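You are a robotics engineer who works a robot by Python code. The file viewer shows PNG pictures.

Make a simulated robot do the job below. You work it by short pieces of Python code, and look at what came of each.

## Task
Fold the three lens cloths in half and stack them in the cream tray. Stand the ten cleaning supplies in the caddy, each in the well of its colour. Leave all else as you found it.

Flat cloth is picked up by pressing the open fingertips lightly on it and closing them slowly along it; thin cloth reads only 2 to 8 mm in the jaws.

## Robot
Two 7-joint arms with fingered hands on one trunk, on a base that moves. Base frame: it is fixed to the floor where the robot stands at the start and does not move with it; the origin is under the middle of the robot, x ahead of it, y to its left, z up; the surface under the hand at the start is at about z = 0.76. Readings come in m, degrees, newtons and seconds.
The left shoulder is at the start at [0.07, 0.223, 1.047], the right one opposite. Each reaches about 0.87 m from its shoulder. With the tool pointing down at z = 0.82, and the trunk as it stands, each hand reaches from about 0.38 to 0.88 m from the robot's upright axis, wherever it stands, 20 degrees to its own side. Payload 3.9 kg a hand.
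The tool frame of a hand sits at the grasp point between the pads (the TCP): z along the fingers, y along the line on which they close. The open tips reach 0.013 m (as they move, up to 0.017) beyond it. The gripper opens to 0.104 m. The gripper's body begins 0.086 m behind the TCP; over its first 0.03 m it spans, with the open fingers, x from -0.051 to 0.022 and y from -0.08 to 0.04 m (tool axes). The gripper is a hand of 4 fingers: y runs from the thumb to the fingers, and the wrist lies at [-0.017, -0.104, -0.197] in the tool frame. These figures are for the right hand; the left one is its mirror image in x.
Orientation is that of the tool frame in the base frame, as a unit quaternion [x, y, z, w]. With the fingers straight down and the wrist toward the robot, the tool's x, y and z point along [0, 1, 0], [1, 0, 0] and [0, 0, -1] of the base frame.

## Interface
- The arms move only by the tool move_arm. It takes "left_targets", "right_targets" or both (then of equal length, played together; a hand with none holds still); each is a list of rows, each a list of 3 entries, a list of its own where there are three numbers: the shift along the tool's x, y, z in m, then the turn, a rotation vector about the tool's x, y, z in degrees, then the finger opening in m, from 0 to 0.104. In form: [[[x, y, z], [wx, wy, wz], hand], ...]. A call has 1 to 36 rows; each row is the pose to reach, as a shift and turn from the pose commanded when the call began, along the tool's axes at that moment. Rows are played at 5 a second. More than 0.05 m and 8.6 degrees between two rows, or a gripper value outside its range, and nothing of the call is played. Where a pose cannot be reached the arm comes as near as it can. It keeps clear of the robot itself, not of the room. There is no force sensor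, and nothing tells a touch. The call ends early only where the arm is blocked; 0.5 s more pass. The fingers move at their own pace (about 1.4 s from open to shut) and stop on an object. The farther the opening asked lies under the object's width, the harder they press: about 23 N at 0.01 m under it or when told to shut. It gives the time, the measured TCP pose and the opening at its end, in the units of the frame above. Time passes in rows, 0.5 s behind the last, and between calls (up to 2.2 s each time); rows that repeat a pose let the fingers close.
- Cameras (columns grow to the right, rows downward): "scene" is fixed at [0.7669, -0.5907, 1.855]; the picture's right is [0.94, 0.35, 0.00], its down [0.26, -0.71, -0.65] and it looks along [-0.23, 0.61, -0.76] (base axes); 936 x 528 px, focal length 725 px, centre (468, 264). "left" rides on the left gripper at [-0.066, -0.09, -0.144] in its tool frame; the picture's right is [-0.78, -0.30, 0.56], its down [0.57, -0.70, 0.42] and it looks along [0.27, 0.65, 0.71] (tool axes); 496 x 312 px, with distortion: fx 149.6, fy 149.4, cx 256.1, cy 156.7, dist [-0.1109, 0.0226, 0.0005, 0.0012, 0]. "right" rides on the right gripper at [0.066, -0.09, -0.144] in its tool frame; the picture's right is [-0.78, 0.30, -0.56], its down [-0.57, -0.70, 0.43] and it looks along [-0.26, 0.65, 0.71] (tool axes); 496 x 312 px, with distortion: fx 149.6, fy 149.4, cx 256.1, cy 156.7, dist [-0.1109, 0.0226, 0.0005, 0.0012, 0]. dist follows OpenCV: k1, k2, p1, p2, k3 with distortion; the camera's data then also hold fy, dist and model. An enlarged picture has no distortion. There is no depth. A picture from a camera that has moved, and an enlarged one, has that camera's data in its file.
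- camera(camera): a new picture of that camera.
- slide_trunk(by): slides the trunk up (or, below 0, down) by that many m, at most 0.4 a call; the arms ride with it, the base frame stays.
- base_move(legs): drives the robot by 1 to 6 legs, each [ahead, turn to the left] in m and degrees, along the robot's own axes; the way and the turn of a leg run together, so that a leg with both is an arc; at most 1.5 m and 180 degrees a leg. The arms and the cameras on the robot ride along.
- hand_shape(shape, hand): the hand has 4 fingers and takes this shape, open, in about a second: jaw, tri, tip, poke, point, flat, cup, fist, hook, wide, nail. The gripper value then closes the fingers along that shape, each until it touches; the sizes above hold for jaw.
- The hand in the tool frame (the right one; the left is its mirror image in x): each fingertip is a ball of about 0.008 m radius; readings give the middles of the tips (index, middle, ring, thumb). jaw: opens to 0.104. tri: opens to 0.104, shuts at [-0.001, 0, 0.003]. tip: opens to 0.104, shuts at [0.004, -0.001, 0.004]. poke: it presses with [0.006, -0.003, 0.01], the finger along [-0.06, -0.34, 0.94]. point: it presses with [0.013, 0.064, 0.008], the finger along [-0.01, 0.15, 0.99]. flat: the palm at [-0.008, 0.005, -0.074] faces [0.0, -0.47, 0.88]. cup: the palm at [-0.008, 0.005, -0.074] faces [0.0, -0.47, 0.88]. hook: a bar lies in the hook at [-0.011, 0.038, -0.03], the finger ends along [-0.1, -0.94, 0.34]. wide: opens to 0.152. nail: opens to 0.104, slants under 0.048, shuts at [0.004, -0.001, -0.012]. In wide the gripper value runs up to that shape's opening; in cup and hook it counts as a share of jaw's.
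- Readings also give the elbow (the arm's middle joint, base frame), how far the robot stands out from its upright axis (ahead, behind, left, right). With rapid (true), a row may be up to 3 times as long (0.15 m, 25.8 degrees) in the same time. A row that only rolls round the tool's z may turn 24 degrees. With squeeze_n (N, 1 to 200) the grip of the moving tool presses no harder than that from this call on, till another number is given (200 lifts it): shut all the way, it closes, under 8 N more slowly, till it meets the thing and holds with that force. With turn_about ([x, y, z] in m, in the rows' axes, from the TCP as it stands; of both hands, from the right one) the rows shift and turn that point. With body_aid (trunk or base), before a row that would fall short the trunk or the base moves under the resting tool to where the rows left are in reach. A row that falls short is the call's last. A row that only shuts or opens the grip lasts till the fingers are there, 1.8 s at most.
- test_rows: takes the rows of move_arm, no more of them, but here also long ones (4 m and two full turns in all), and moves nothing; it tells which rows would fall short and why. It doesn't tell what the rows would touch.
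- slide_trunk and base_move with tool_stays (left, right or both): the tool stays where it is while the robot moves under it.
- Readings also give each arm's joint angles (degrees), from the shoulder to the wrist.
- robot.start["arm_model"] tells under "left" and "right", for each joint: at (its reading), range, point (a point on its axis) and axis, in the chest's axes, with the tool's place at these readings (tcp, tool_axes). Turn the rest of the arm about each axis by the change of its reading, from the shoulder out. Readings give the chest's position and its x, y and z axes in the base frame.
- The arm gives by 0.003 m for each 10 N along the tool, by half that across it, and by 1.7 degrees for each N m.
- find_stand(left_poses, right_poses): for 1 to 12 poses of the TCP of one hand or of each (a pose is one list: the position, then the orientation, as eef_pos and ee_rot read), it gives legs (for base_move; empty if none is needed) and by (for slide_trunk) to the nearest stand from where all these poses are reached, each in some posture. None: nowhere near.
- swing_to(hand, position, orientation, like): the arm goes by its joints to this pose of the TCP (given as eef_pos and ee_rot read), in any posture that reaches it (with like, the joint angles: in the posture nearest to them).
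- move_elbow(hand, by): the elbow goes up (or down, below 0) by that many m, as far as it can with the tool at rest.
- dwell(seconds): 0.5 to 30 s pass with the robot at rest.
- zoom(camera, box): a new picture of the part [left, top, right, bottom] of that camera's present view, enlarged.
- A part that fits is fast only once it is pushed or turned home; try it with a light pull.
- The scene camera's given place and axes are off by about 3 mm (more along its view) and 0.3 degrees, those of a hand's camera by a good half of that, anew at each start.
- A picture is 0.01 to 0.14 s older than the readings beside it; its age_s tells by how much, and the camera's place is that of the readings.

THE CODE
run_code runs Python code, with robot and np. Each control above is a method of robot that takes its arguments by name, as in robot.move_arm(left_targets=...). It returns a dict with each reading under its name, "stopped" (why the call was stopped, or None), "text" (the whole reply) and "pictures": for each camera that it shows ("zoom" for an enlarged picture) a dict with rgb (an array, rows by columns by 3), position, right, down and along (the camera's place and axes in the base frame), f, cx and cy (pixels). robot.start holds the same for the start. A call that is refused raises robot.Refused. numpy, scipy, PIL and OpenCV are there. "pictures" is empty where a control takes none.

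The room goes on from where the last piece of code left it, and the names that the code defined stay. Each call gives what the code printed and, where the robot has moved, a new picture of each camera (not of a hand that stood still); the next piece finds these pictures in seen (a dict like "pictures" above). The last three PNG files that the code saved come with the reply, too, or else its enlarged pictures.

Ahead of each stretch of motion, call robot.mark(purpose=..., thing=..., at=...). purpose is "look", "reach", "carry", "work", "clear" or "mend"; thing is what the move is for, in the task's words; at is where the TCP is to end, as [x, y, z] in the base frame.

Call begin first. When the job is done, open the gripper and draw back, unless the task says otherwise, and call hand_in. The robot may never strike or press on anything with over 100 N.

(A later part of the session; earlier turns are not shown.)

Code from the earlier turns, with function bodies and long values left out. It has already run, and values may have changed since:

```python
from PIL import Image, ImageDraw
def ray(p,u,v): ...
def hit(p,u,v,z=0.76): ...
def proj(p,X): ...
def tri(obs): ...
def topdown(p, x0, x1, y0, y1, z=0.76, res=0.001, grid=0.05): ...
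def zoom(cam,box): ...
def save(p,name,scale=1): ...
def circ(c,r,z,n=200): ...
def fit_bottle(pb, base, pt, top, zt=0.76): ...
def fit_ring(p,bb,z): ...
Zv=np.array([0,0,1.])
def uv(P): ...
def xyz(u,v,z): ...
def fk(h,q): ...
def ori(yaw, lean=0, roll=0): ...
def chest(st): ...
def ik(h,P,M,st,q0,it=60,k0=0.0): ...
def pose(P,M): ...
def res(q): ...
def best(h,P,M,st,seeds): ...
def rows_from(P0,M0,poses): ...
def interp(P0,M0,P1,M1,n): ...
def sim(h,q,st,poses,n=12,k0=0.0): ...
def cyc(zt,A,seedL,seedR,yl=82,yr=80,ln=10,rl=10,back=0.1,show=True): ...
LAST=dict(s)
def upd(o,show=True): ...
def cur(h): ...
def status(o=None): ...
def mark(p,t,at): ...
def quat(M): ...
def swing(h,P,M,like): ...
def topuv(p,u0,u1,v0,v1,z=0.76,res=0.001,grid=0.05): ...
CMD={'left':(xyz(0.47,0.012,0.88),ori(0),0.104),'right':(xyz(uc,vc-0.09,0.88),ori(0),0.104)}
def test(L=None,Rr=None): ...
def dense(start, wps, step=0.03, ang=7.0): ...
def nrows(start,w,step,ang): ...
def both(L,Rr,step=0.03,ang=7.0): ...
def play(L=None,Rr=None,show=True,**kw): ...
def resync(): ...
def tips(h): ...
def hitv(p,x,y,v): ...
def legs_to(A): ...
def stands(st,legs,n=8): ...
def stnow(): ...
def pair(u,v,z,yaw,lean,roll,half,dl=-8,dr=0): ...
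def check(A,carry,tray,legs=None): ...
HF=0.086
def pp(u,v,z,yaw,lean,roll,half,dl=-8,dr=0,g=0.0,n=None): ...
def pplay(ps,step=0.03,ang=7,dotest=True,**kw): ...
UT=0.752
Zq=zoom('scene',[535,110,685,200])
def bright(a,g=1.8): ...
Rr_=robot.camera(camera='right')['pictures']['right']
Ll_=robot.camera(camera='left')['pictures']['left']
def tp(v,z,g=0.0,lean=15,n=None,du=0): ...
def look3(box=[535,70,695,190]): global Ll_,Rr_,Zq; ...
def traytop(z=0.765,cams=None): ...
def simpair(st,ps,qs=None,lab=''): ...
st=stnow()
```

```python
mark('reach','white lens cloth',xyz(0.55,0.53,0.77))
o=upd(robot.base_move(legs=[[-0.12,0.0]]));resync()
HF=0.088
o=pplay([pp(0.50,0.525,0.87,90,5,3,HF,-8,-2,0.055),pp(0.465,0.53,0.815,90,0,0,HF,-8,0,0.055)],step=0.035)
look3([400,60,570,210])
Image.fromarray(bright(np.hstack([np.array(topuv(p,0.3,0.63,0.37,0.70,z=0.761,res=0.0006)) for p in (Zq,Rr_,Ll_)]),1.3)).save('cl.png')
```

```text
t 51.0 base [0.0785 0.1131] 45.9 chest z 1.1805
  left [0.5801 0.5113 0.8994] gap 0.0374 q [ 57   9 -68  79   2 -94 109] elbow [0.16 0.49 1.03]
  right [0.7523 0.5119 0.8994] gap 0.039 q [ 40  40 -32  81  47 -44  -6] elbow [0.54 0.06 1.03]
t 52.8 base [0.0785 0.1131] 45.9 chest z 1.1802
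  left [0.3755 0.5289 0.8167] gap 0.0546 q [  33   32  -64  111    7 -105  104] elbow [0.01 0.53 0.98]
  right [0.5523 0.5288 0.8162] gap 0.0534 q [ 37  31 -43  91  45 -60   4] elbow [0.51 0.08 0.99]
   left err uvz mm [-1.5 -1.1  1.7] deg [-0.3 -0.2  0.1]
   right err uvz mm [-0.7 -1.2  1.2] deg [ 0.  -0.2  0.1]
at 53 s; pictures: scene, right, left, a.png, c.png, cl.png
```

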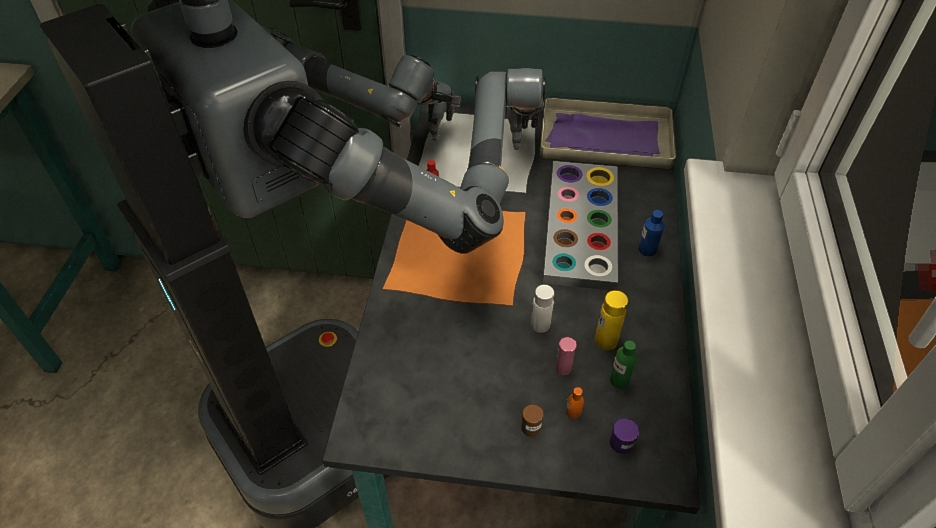

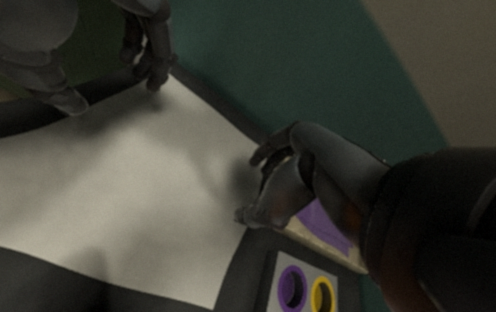

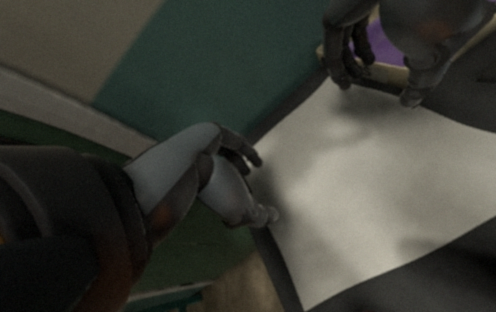

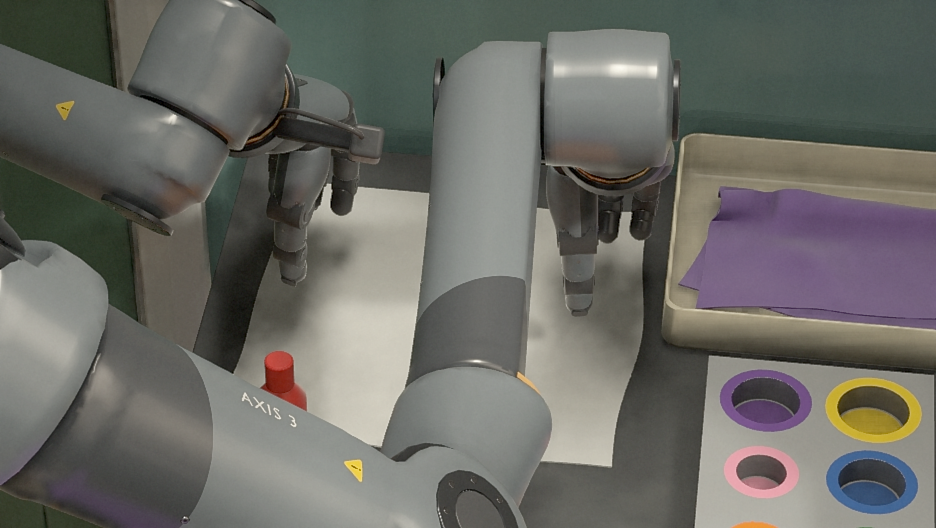

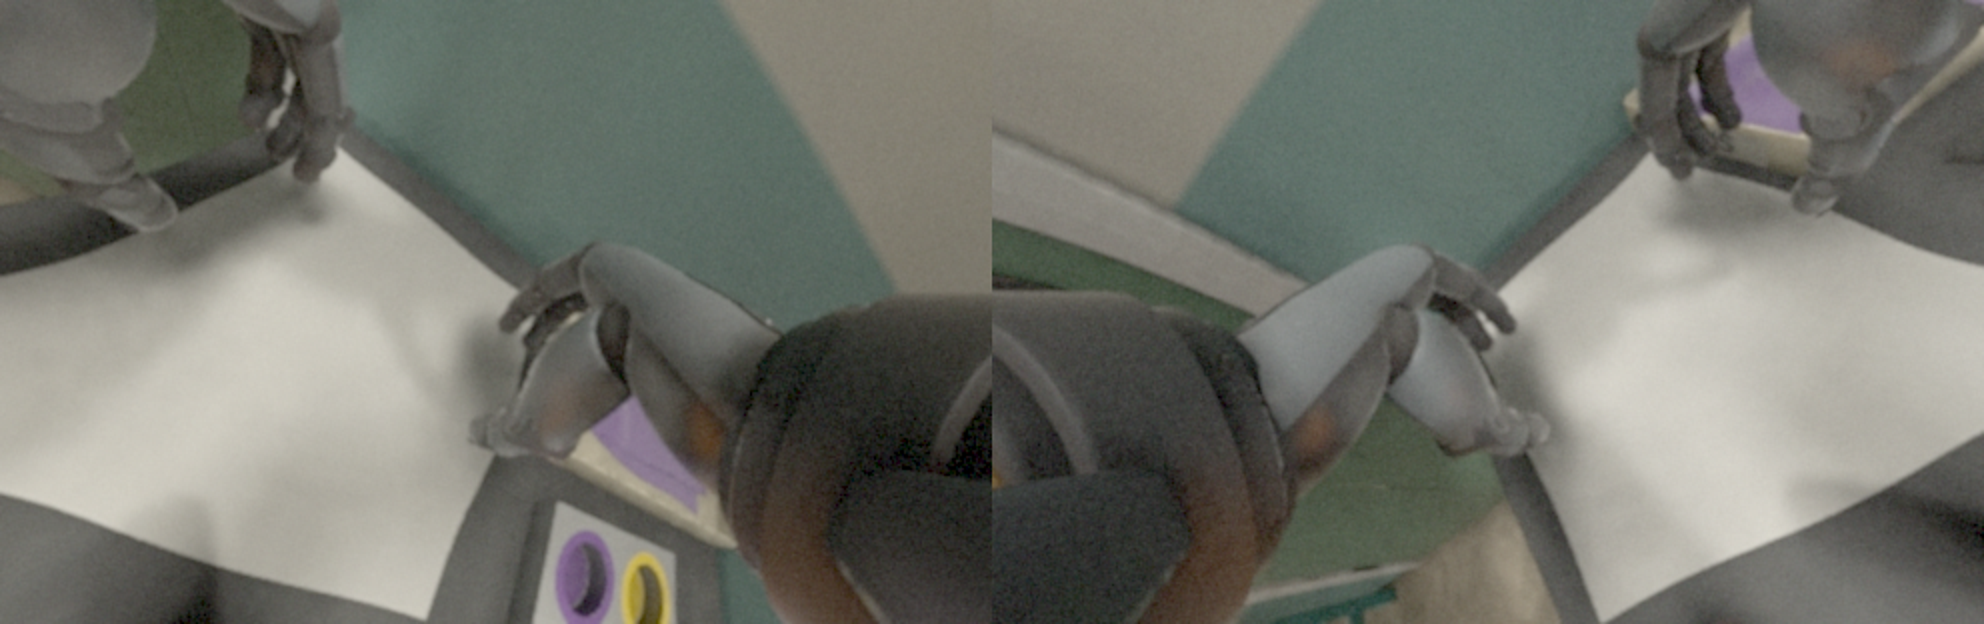

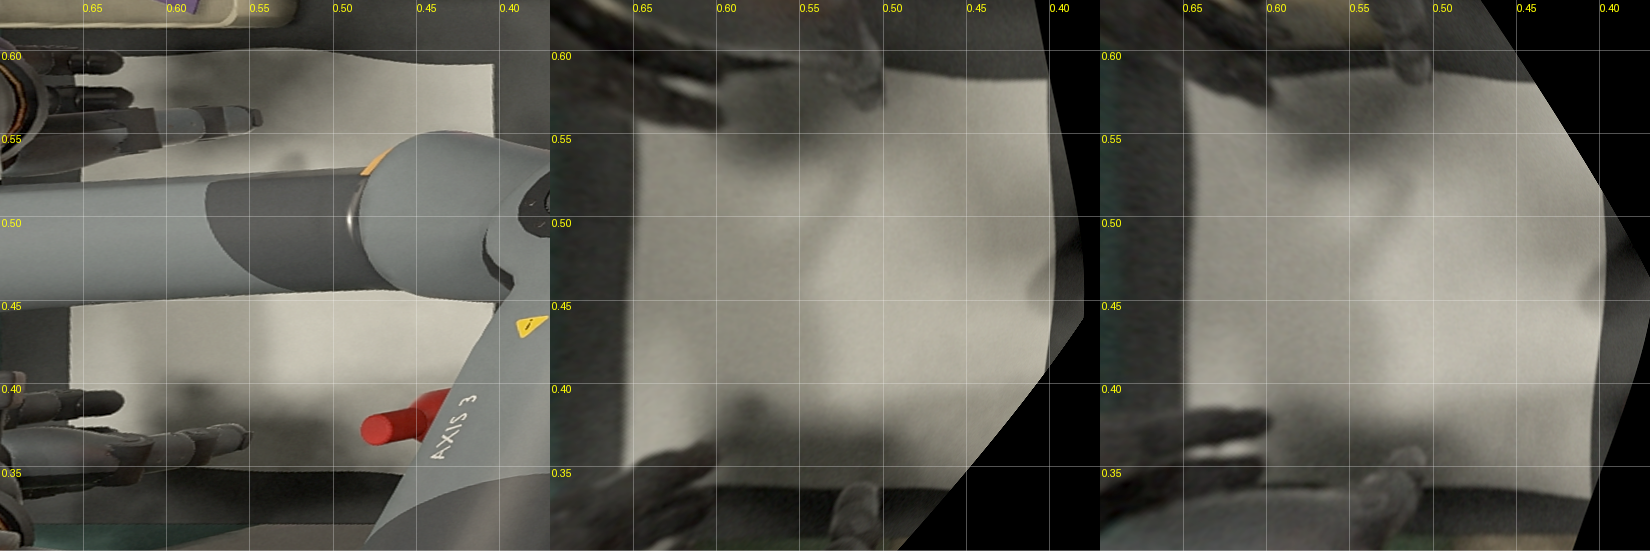

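```python
def hp(u,v,z,yaw,g): return (xyz(u,v,z),ori(yaw),g)
pl=(0.3765,0.532);pr=(0.550,0.5275)
o=play([hp(*pl,z,82,0.058) for z in (0.795,0.782,0.775,0.7705)],[hp(*pr,z,90,0.058) for z in (0.795,0.782,0.775,0.7715)])
for h in ('left','right'): print(LAST[h+'_fingertips'],uv(tips(h)).tolist())
```

```text
t 53.9 base [0.0785 0.1131] 45.9 chest z 1.1802
  left [0.376  0.531  0.7717] gap 0.0581 q [ 31  31 -66 105   5 -99 106] elbow [0.01 0.52 0.97]
  right [0.5495 0.5269 0.773 ] gap 0.0569 q [ 35  29 -45  86  43 -54   2] elbow [0.49 0.08 0.98]
   left err uvz mm [-0.5 -1.   1.2] deg [-0.2 -0.1  0.1]
   right err uvz mm [-0.5 -0.6  1.5] deg [-0.1 -0.1  0.1]
[[-0.01, 0.037, 0.0038], [0.011, 0.0365, 0.0034], [0.0328, 0.0361, 0.0009], [-0.0003, -0.0382, 0.0033]] [[0.3911, 0.5662, 0.7681], [0.3702, 0.5687, 0.7684], [0.3486, 0.5714, 0.7709], [0.3709, 0.4931, 0.7683]]
[[0.0098, 0.0371, 0.0039], [-0.0108, 0.037, 0.0041], [-0.0333, 0.0373, 0.0], [0.0, -0.0376, 0.0032]] [[0.5397, 0.564, 0.7691], [0.5603, 0.5639, 0.769], [0.5828, 0.5641, 0.7731], [0.5494, 0.4893, 0.7697]]
at 54 s; pictures: scene, right, left
```

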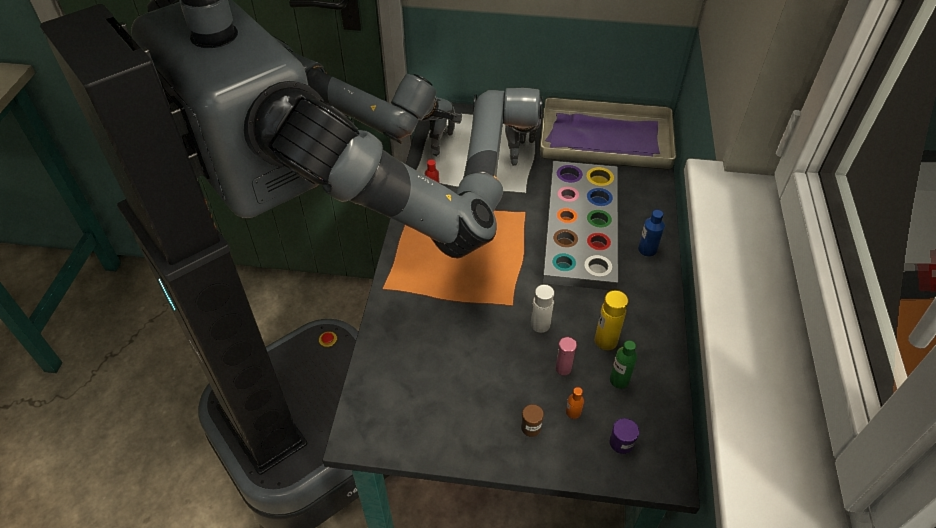

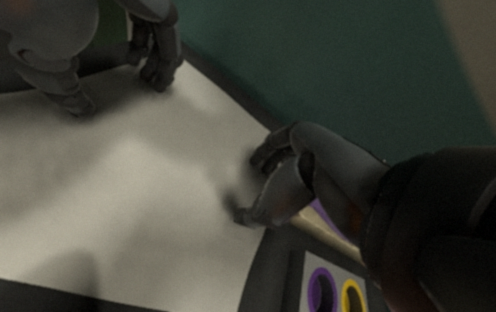

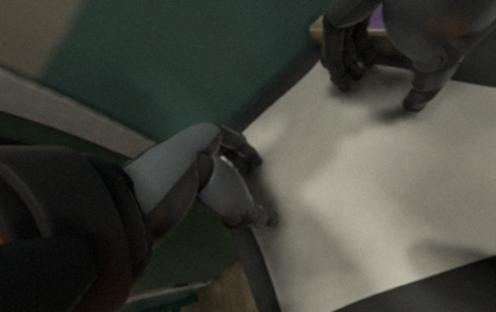

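```python
mark('work','white lens cloth',xyz(*pr,0.772))
zl_,zr_=0.7682,0.7695
gs=[0.058,0.053,0.048,0.043,0.038]
o=play([hp(*pl,zl_,82,g) for g in gs],[hp(*pr,zr_,90,g) for g in gs])
for h in ('left','right'): print(LAST[h+'_fingertips'],uv(tips(h)).tolist())
def lookcloth(box,rng):
    look3(box)
    Image.fromarray(bright(np.hstack([np.array(topuv(p,*rng,z=0.761,res=0.0006)) for p in (Zq,Rr_,Ll_)]),1.3)).save('cl.png')
lookcloth([400,60,570,210],(0.3,0.63,0.37,0.70))
```

```text
t 55.8 base [0.0785 0.1131] 45.9 chest z 1.1801
  left [0.3756 0.5314 0.7701] gap 0.0378 q [ 31  31 -66 105   5 -99 106] elbow [0.01 0.52 0.97]
  right [0.5488 0.5275 0.7718] gap 0.032 q [ 35  28 -45  86  43 -54   2] elbow [0.49 0.08 0.98]
   left err uvz mm [-0.9 -0.6  1.9] deg [-0.3 -0.2  0.1]
   right err uvz mm [-1.2  0.   2.3] deg [-0.2 -0.1  0.1]
[[-0.0095, 0.0272, 0.0034], [0.0105, 0.0273, 0.0043], [0.0317, 0.0276, 0.0011], [-0.0001, -0.027, 0.0033]] [[0.3888, 0.557, 0.7669], [0.369, 0.5599, 0.7659], [0.3481, 0.5632, 0.769], [0.3719, 0.5047, 0.7666]]
[[0.0096, 0.0205, 0.0032], [-0.011, 0.025, 0.0027], [-0.0311, 0.0224, -0.0007], [0.0006, -0.0132, -0.0003]] [[0.5392, 0.548, 0.7687], [0.5598, 0.5525, 0.7692], [0.5799, 0.5499, 0.7727], [0.5482, 0.5143, 0.772]]
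at 56 s; pictures: scene, right, left, a.png, c.png, cl.png
```

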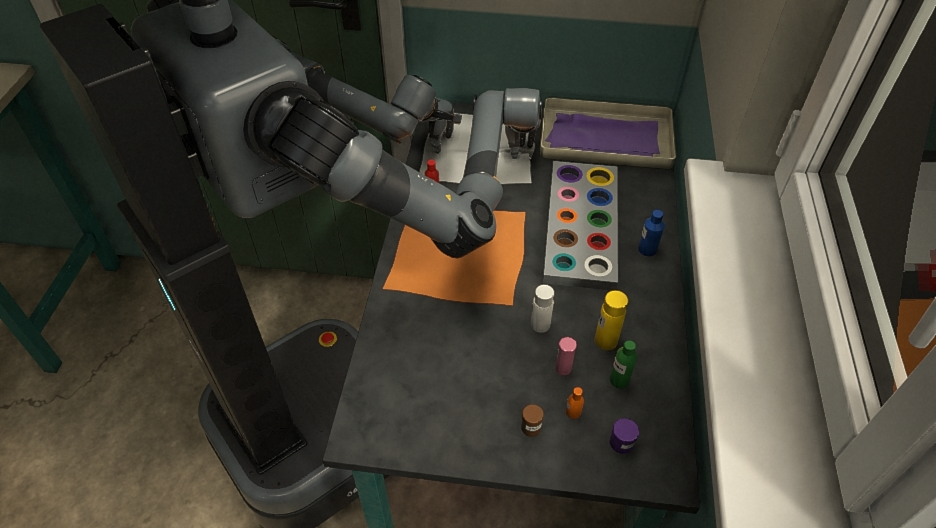

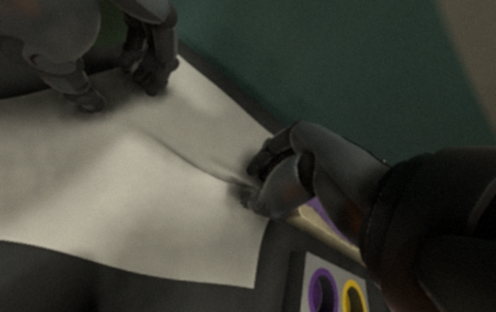

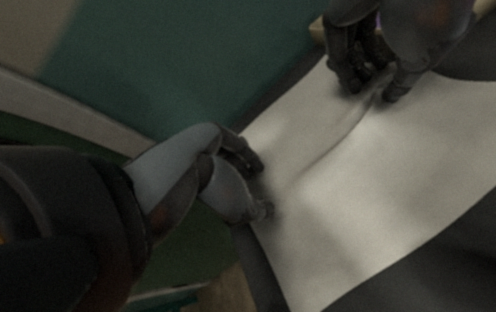

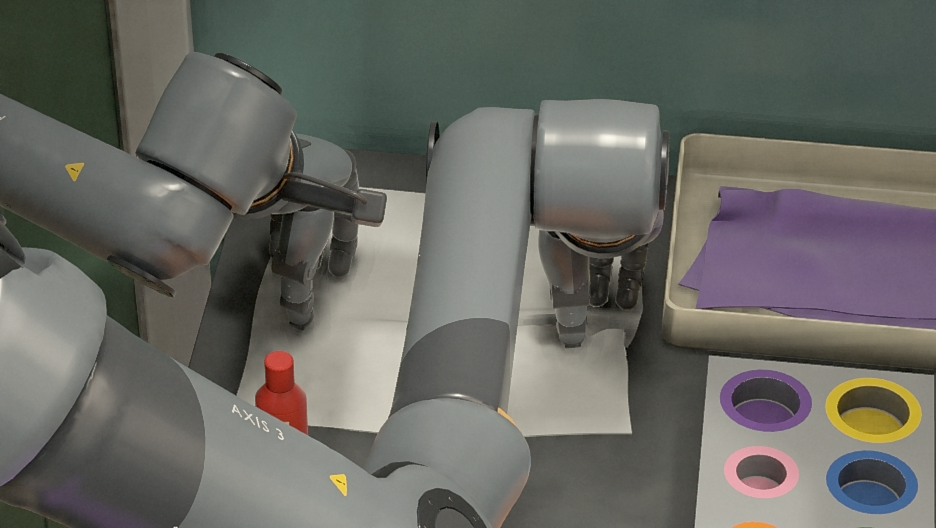

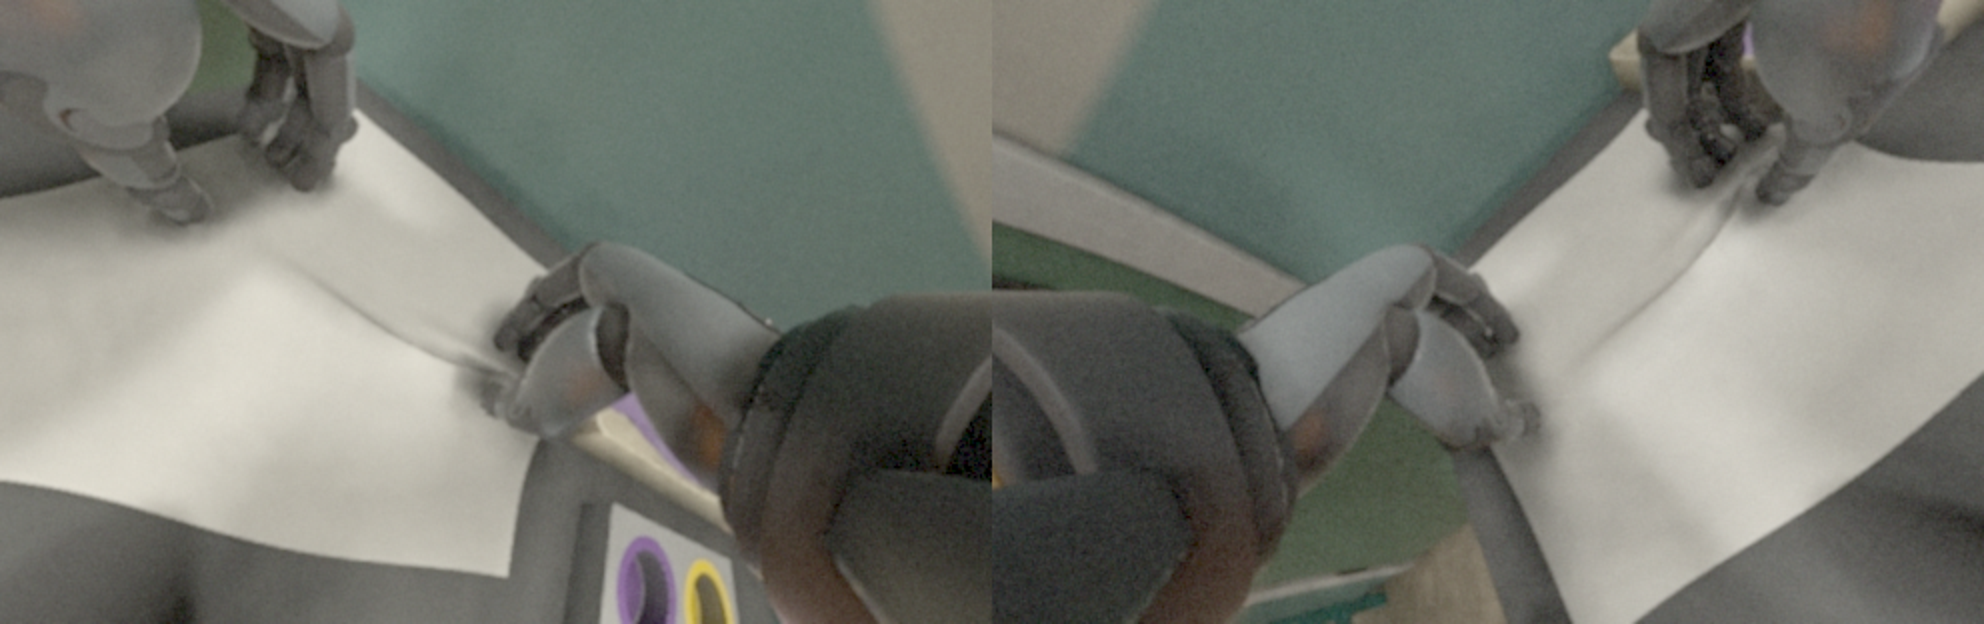

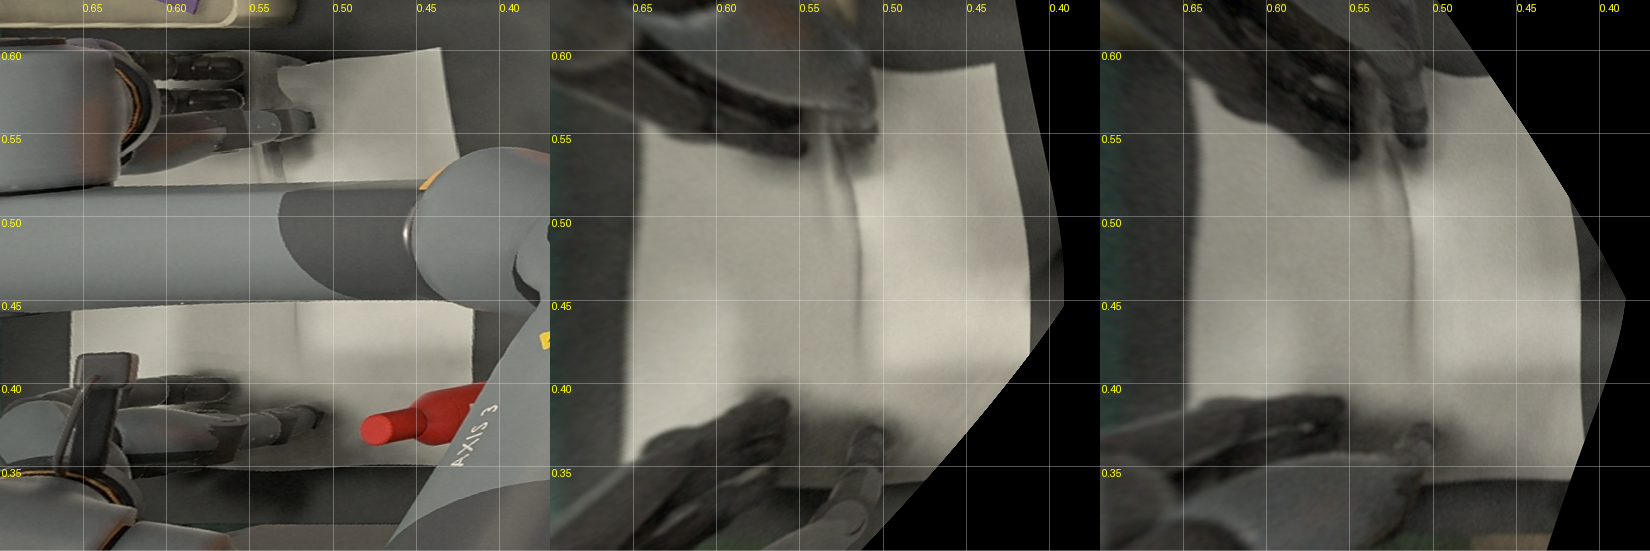

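```python
yl=ori(82)[:,1];yr=ori(90)[:,1]
def hq(p,z,yaw,g,g0,lean=0):
    return (xyz(*p,z)+ori(yaw)[:,1]*(g0-g)/2,ori(yaw,lean),g)
gs=[0.038,0.034,0.030,0.026,0.022]
o=play([hq(pl,0.7662,82,g,0.038) for g in gs],[hq(pr,zr_,90,g,0.038-0.004) if g<0.036 else hp(*pr,zr_,90,g) for g in gs])
for h in ('left','right'): print(LAST[h+'_fingertips'],uv(tips(h)).tolist())
lookcloth([400,60,570,210],(0.3,0.63,0.37,0.70))
```

```text
t 57.6 base [0.0785 0.1131] 45.8 chest z 1.1801
  left [0.3772 0.5384 0.7679] gap 0.0164 q [ 31  31 -66 104   5 -98 105] elbow [0.01 0.52 0.97]
  right [0.5492 0.5323 0.7711] gap 0.0222 q [ 36  28 -45  85  43 -54   2] elbow [0.49 0.08 0.98]
   left err uvz mm [-0.5 -1.5  1.7] deg [-0.3 -0.2  0.1]
   right err uvz mm [-0.8 -1.2  1.6] deg [ 0.  -0.1  0.2]
[[-0.0081, 0.011, 0.0023], [0.0111, 0.0134, 0.002], [0.0306, 0.0131, 0.0013], [-0.001, -0.0065, -0.0003]] [[0.3867, 0.5482, 0.7657], [0.3681, 0.5533, 0.7659], [0.3487, 0.5557, 0.7665], [0.3772, 0.5318, 0.7682]]
[[0.0079, 0.0143, 0.002], [-0.0111, 0.0172, 0.0031], [-0.0311, 0.015, -0.0003], [0.0009, -0.0108, -0.0002]] [[0.5413, 0.5466, 0.7691], [0.5603, 0.5494, 0.768], [0.5803, 0.5472, 0.7715], [0.5482, 0.5215, 0.7713]]
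at 58 s; pictures: scene, right, left, a.png, c.png, cl.png
```

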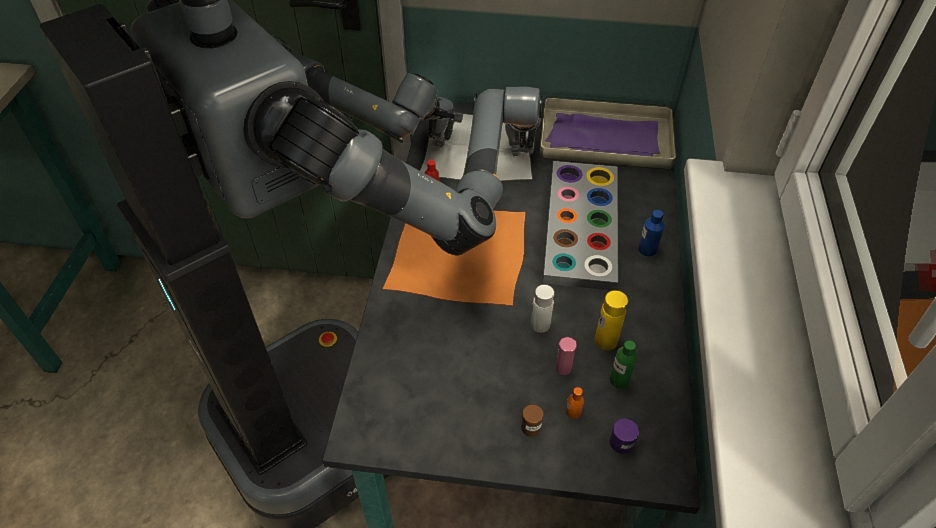

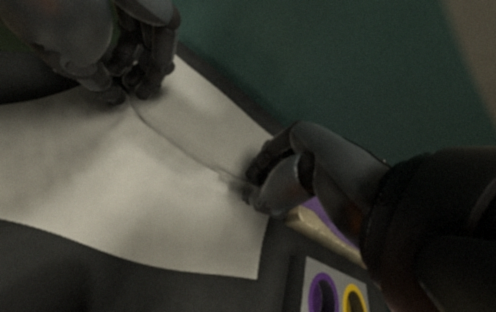

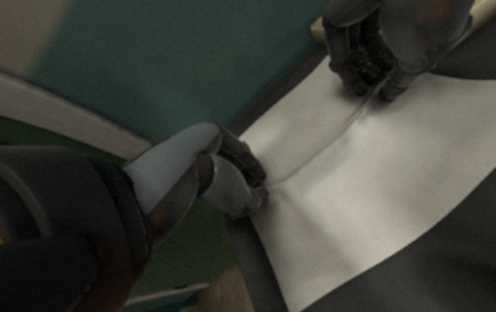

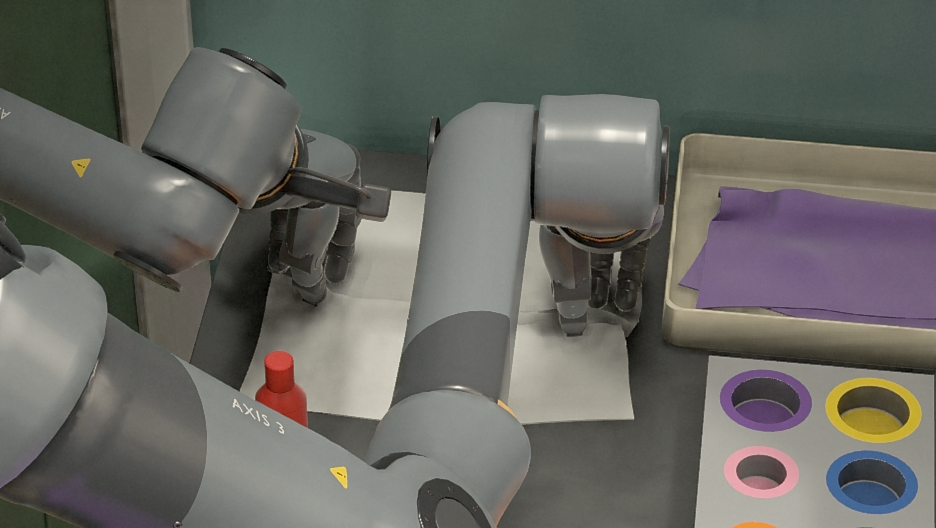

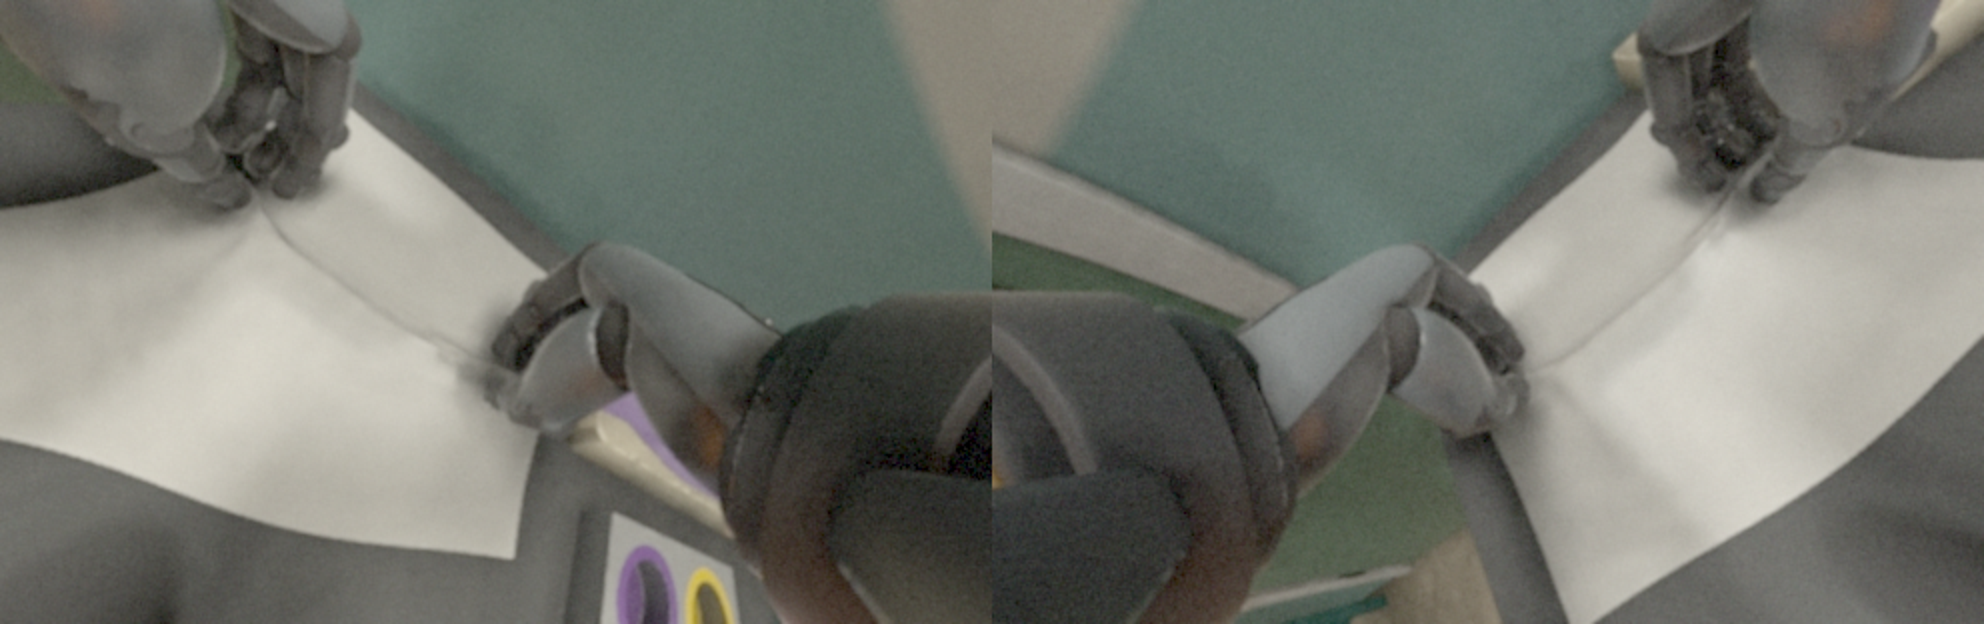

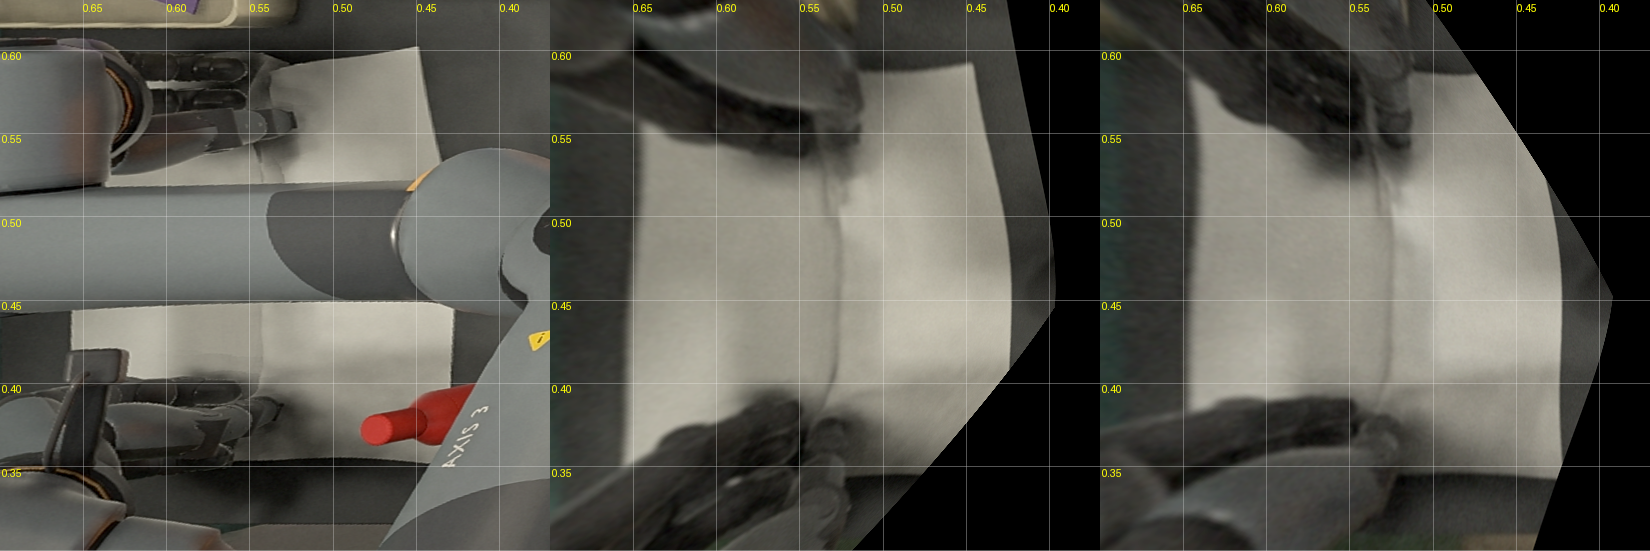

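```python
PLc=CMD['left'][0].copy();PRc=CMD['right'][0].copy()
L=[(PLc+yl*d+Zv*dz,ori(82),g) for d,dz,g in [(0.001,0,0.016),(0.002,0,0.01),(0.002,0,0.004),(0.002,0,0.0),(0.002,0.008,0),(0.002,0.018,0),(0.002,0.032,0)]]
Rr=[(PRc+yr*d+Zv*dz,ori(90),g) for d,dz,g in [(0.002,0,0.016),(0.004,0,0.01),(0.005,0,0.004),(0.005,0,0.0),(0.005,0.007,0),(0.005,0.015,0),(0.005,0.029,0)]]
o=play(L,Rr)
for h in ('left','right'): print(LAST[h+'_fingertips'],uv(tips(h)).tolist())
lookcloth([400,60,570,210],(0.3,0.63,0.37,0.70))
```

```text
t 60.0 base [0.0785 0.1131] 45.9 chest z 1.18
  left [0.3769 0.541  0.7999] gap 0.0047 q [  33   32  -64  108    7 -102  104] elbow [0.01 0.53 0.98]
  right [0.5489 0.5373 0.7997] gap 0.0039 q [ 37  28 -44  88  44 -58   4] elbow [0.5  0.09 0.99]
   left err uvz mm [-1.  -0.9  1.7] deg [-0.3 -0.2  0.1]
   right err uvz mm [-1.1 -1.2  1.2] deg [-0.1 -0.2  0.2]
[[-0.007, 0.008, 0.0024], [0.0114, 0.0073, 0.0018], [0.0299, 0.0048, 0.0005], [0.0018, 0.0024, -0.0029]] [[0.385, 0.548, 0.7976], [0.3667, 0.5499, 0.7981], [0.348, 0.55, 0.7993], [0.3755, 0.5437, 0.8028]]
[[0.0076, 0.0097, 0.0037], [-0.0106, 0.0087, 0.0027], [-0.0295, 0.005, 0.0], [-0.0004, -0.0029, 0.0003]] [[0.5413, 0.5471, 0.796], [0.5595, 0.546, 0.7971], [0.5784, 0.5423, 0.7998], [0.5493, 0.5344, 0.7994]]
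at 60 s; pictures: scene, right, left, a.png, c.png, cl.png
```

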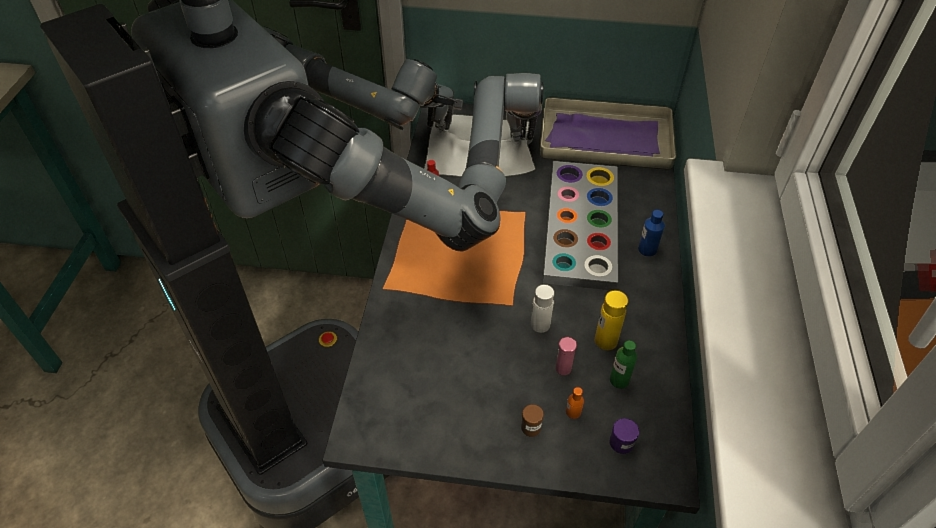

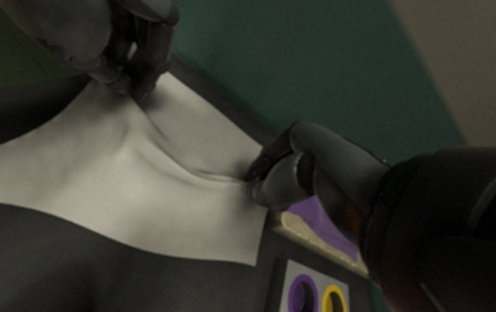

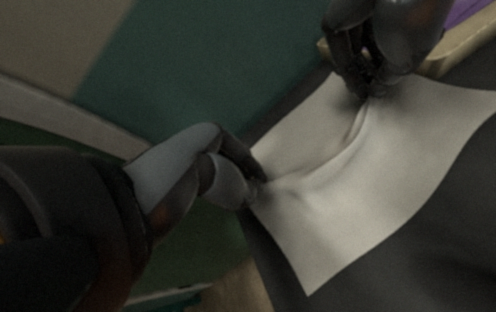

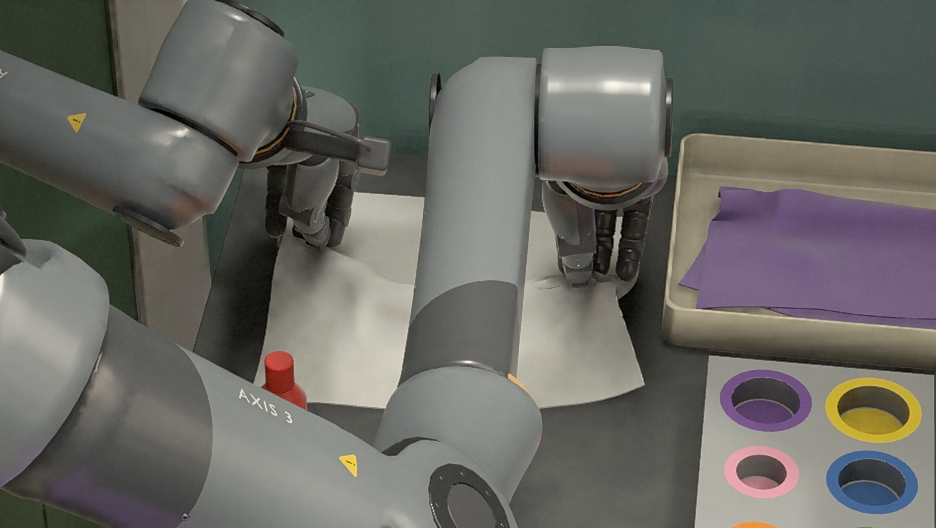

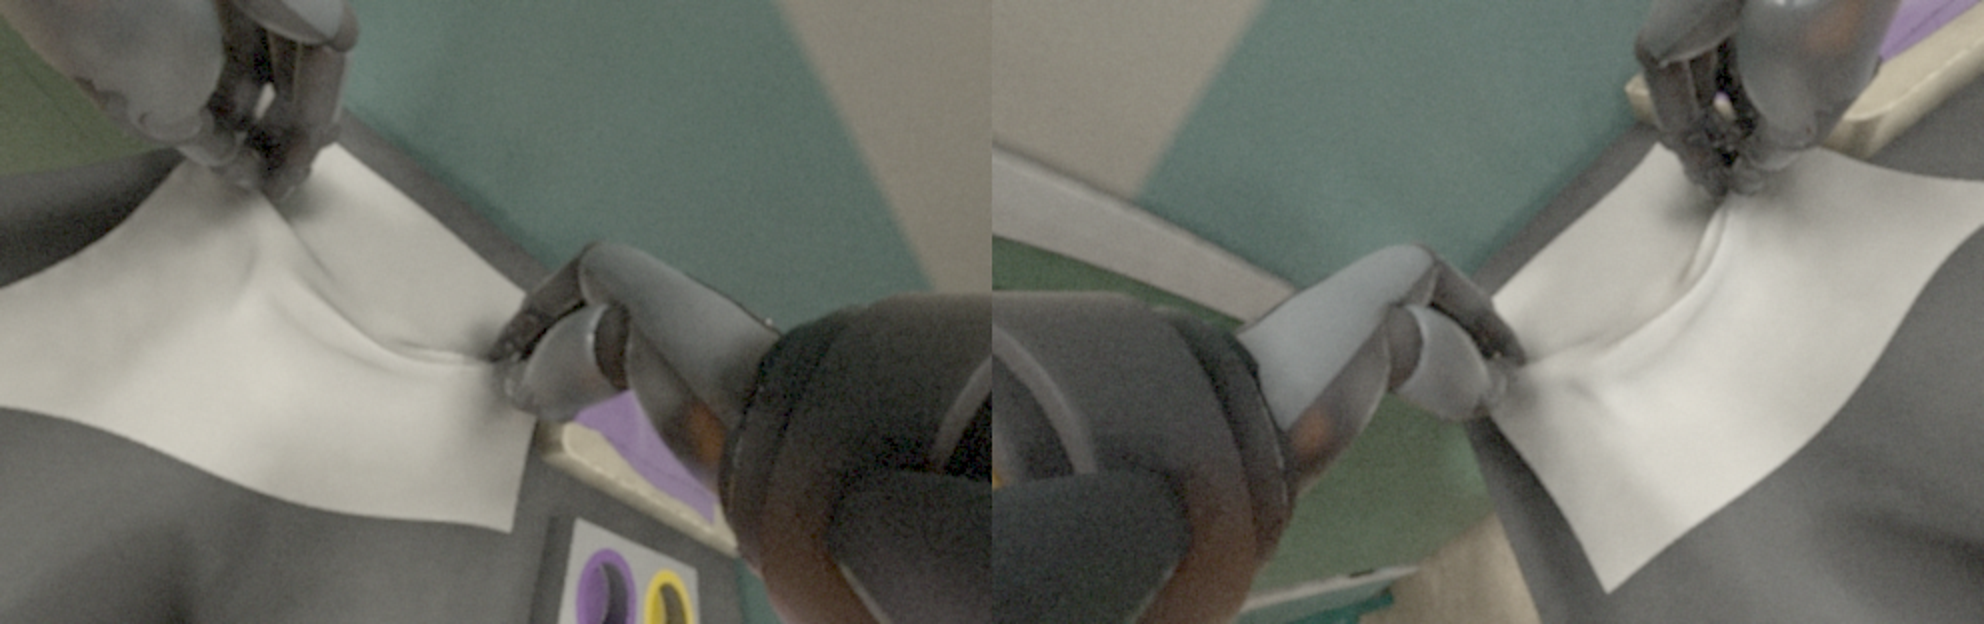

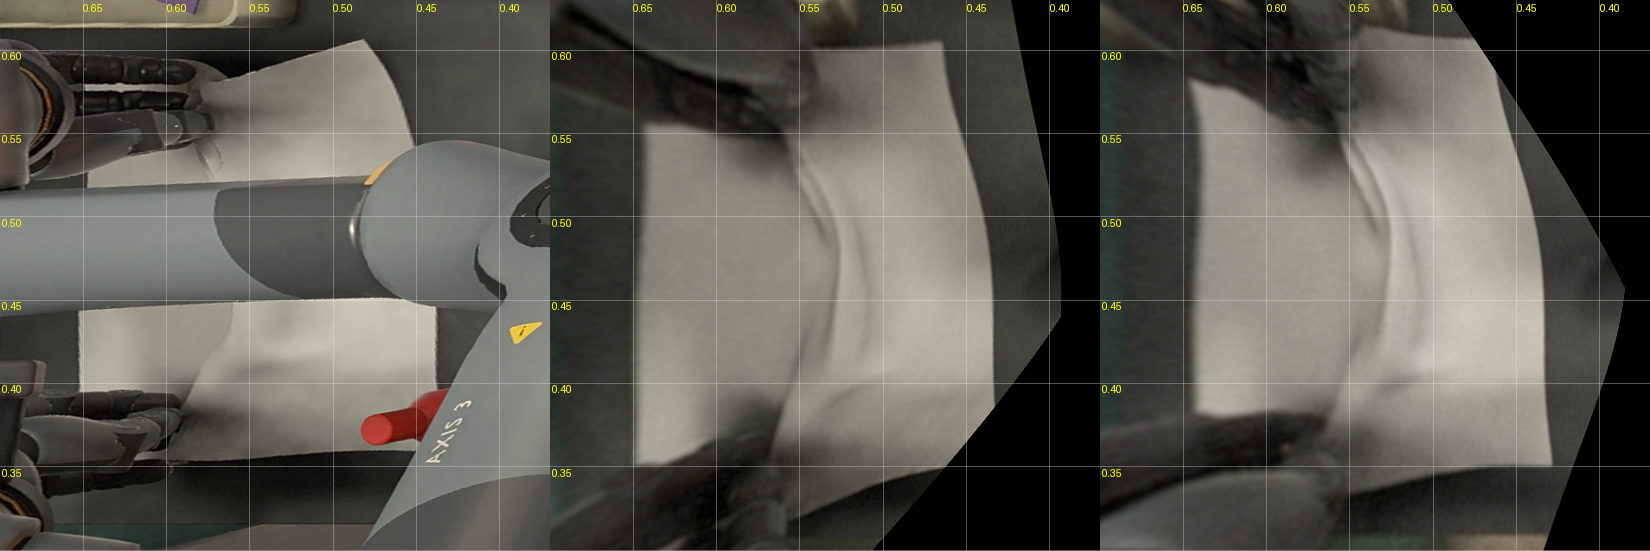

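```python
HF=0.0875
ps=[pp(0.464,0.54,0.85,90,4,2,HF,-8,0,n=3),pp(0.50,0.525,0.915,90,12,8,HF,-10,-4,n=4),pp(0.58,0.47,0.95,89,16,12,HF,-12,-8,n=4),pp(0.65,0.41,0.945,89,16,12,HF,-12,-8,n=4)]
simpair(stnow(),ps);
o=pplay(ps)
look3([480,30,700,220])
```

```text
left 0.0 [  35   33  -62  115    5 -107  104] elb [0.01 0.53 0.98] maxv 0.53 minz 0.98
 left 0.0 [  40   31  -64  117    0 -110  105] elb [0.04 0.54 1.  ] maxv 0.54 minz 0.98
 left 0.0 [  50   18  -67  106   -2 -110  106] elb [0.12 0.51 1.01] maxv 0.54 minz 1.0
 left 0.0 [  58    2  -70   87    0 -108  110] elb [0.19 0.46 1.03] maxv 0.51 minz 1.01
 right 0.0 [ 37  31 -42  94  43 -59   5] elb [0.51 0.08 0.99] maxv 0.08 minz 0.99
 right 0.0 [ 34  36 -36 104  35 -58  10] elb [0.52 0.05 1.  ] maxv 0.07 minz 0.99
 right 0.0 [ 29  45 -28 108  36 -55   8] elb [ 0.53 -0.    1.01] maxv 0.04 minz 1.0
 right 0.0 [ 24  54 -21 104  51 -49  -3] elb [ 0.53 -0.05  1.03] maxv -0.01 minz 1.01
t 63.9 base [0.0785 0.1131] 45.9 chest z 1.1811
  left [0.5611 0.4101 0.9459] gap 0.0047 q [  58    2  -70   88    0 -109  110] elbow [0.19 0.46 1.03]
  right [0.7363 0.4074 0.9466] gap 0.0031 q [ 23  54 -20 105  50 -50  -3] elbow [ 0.53 -0.05  1.03]
   left err uvz mm [-1.4 -1.4  0.9] deg [ 0. -0. -0.]
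   right err uvz mm [-1.2 -1.1  1.6] deg [-0.1 -0.3 -0. ]
at 65 s; pictures: scene, right, left, a.png, c.png
```

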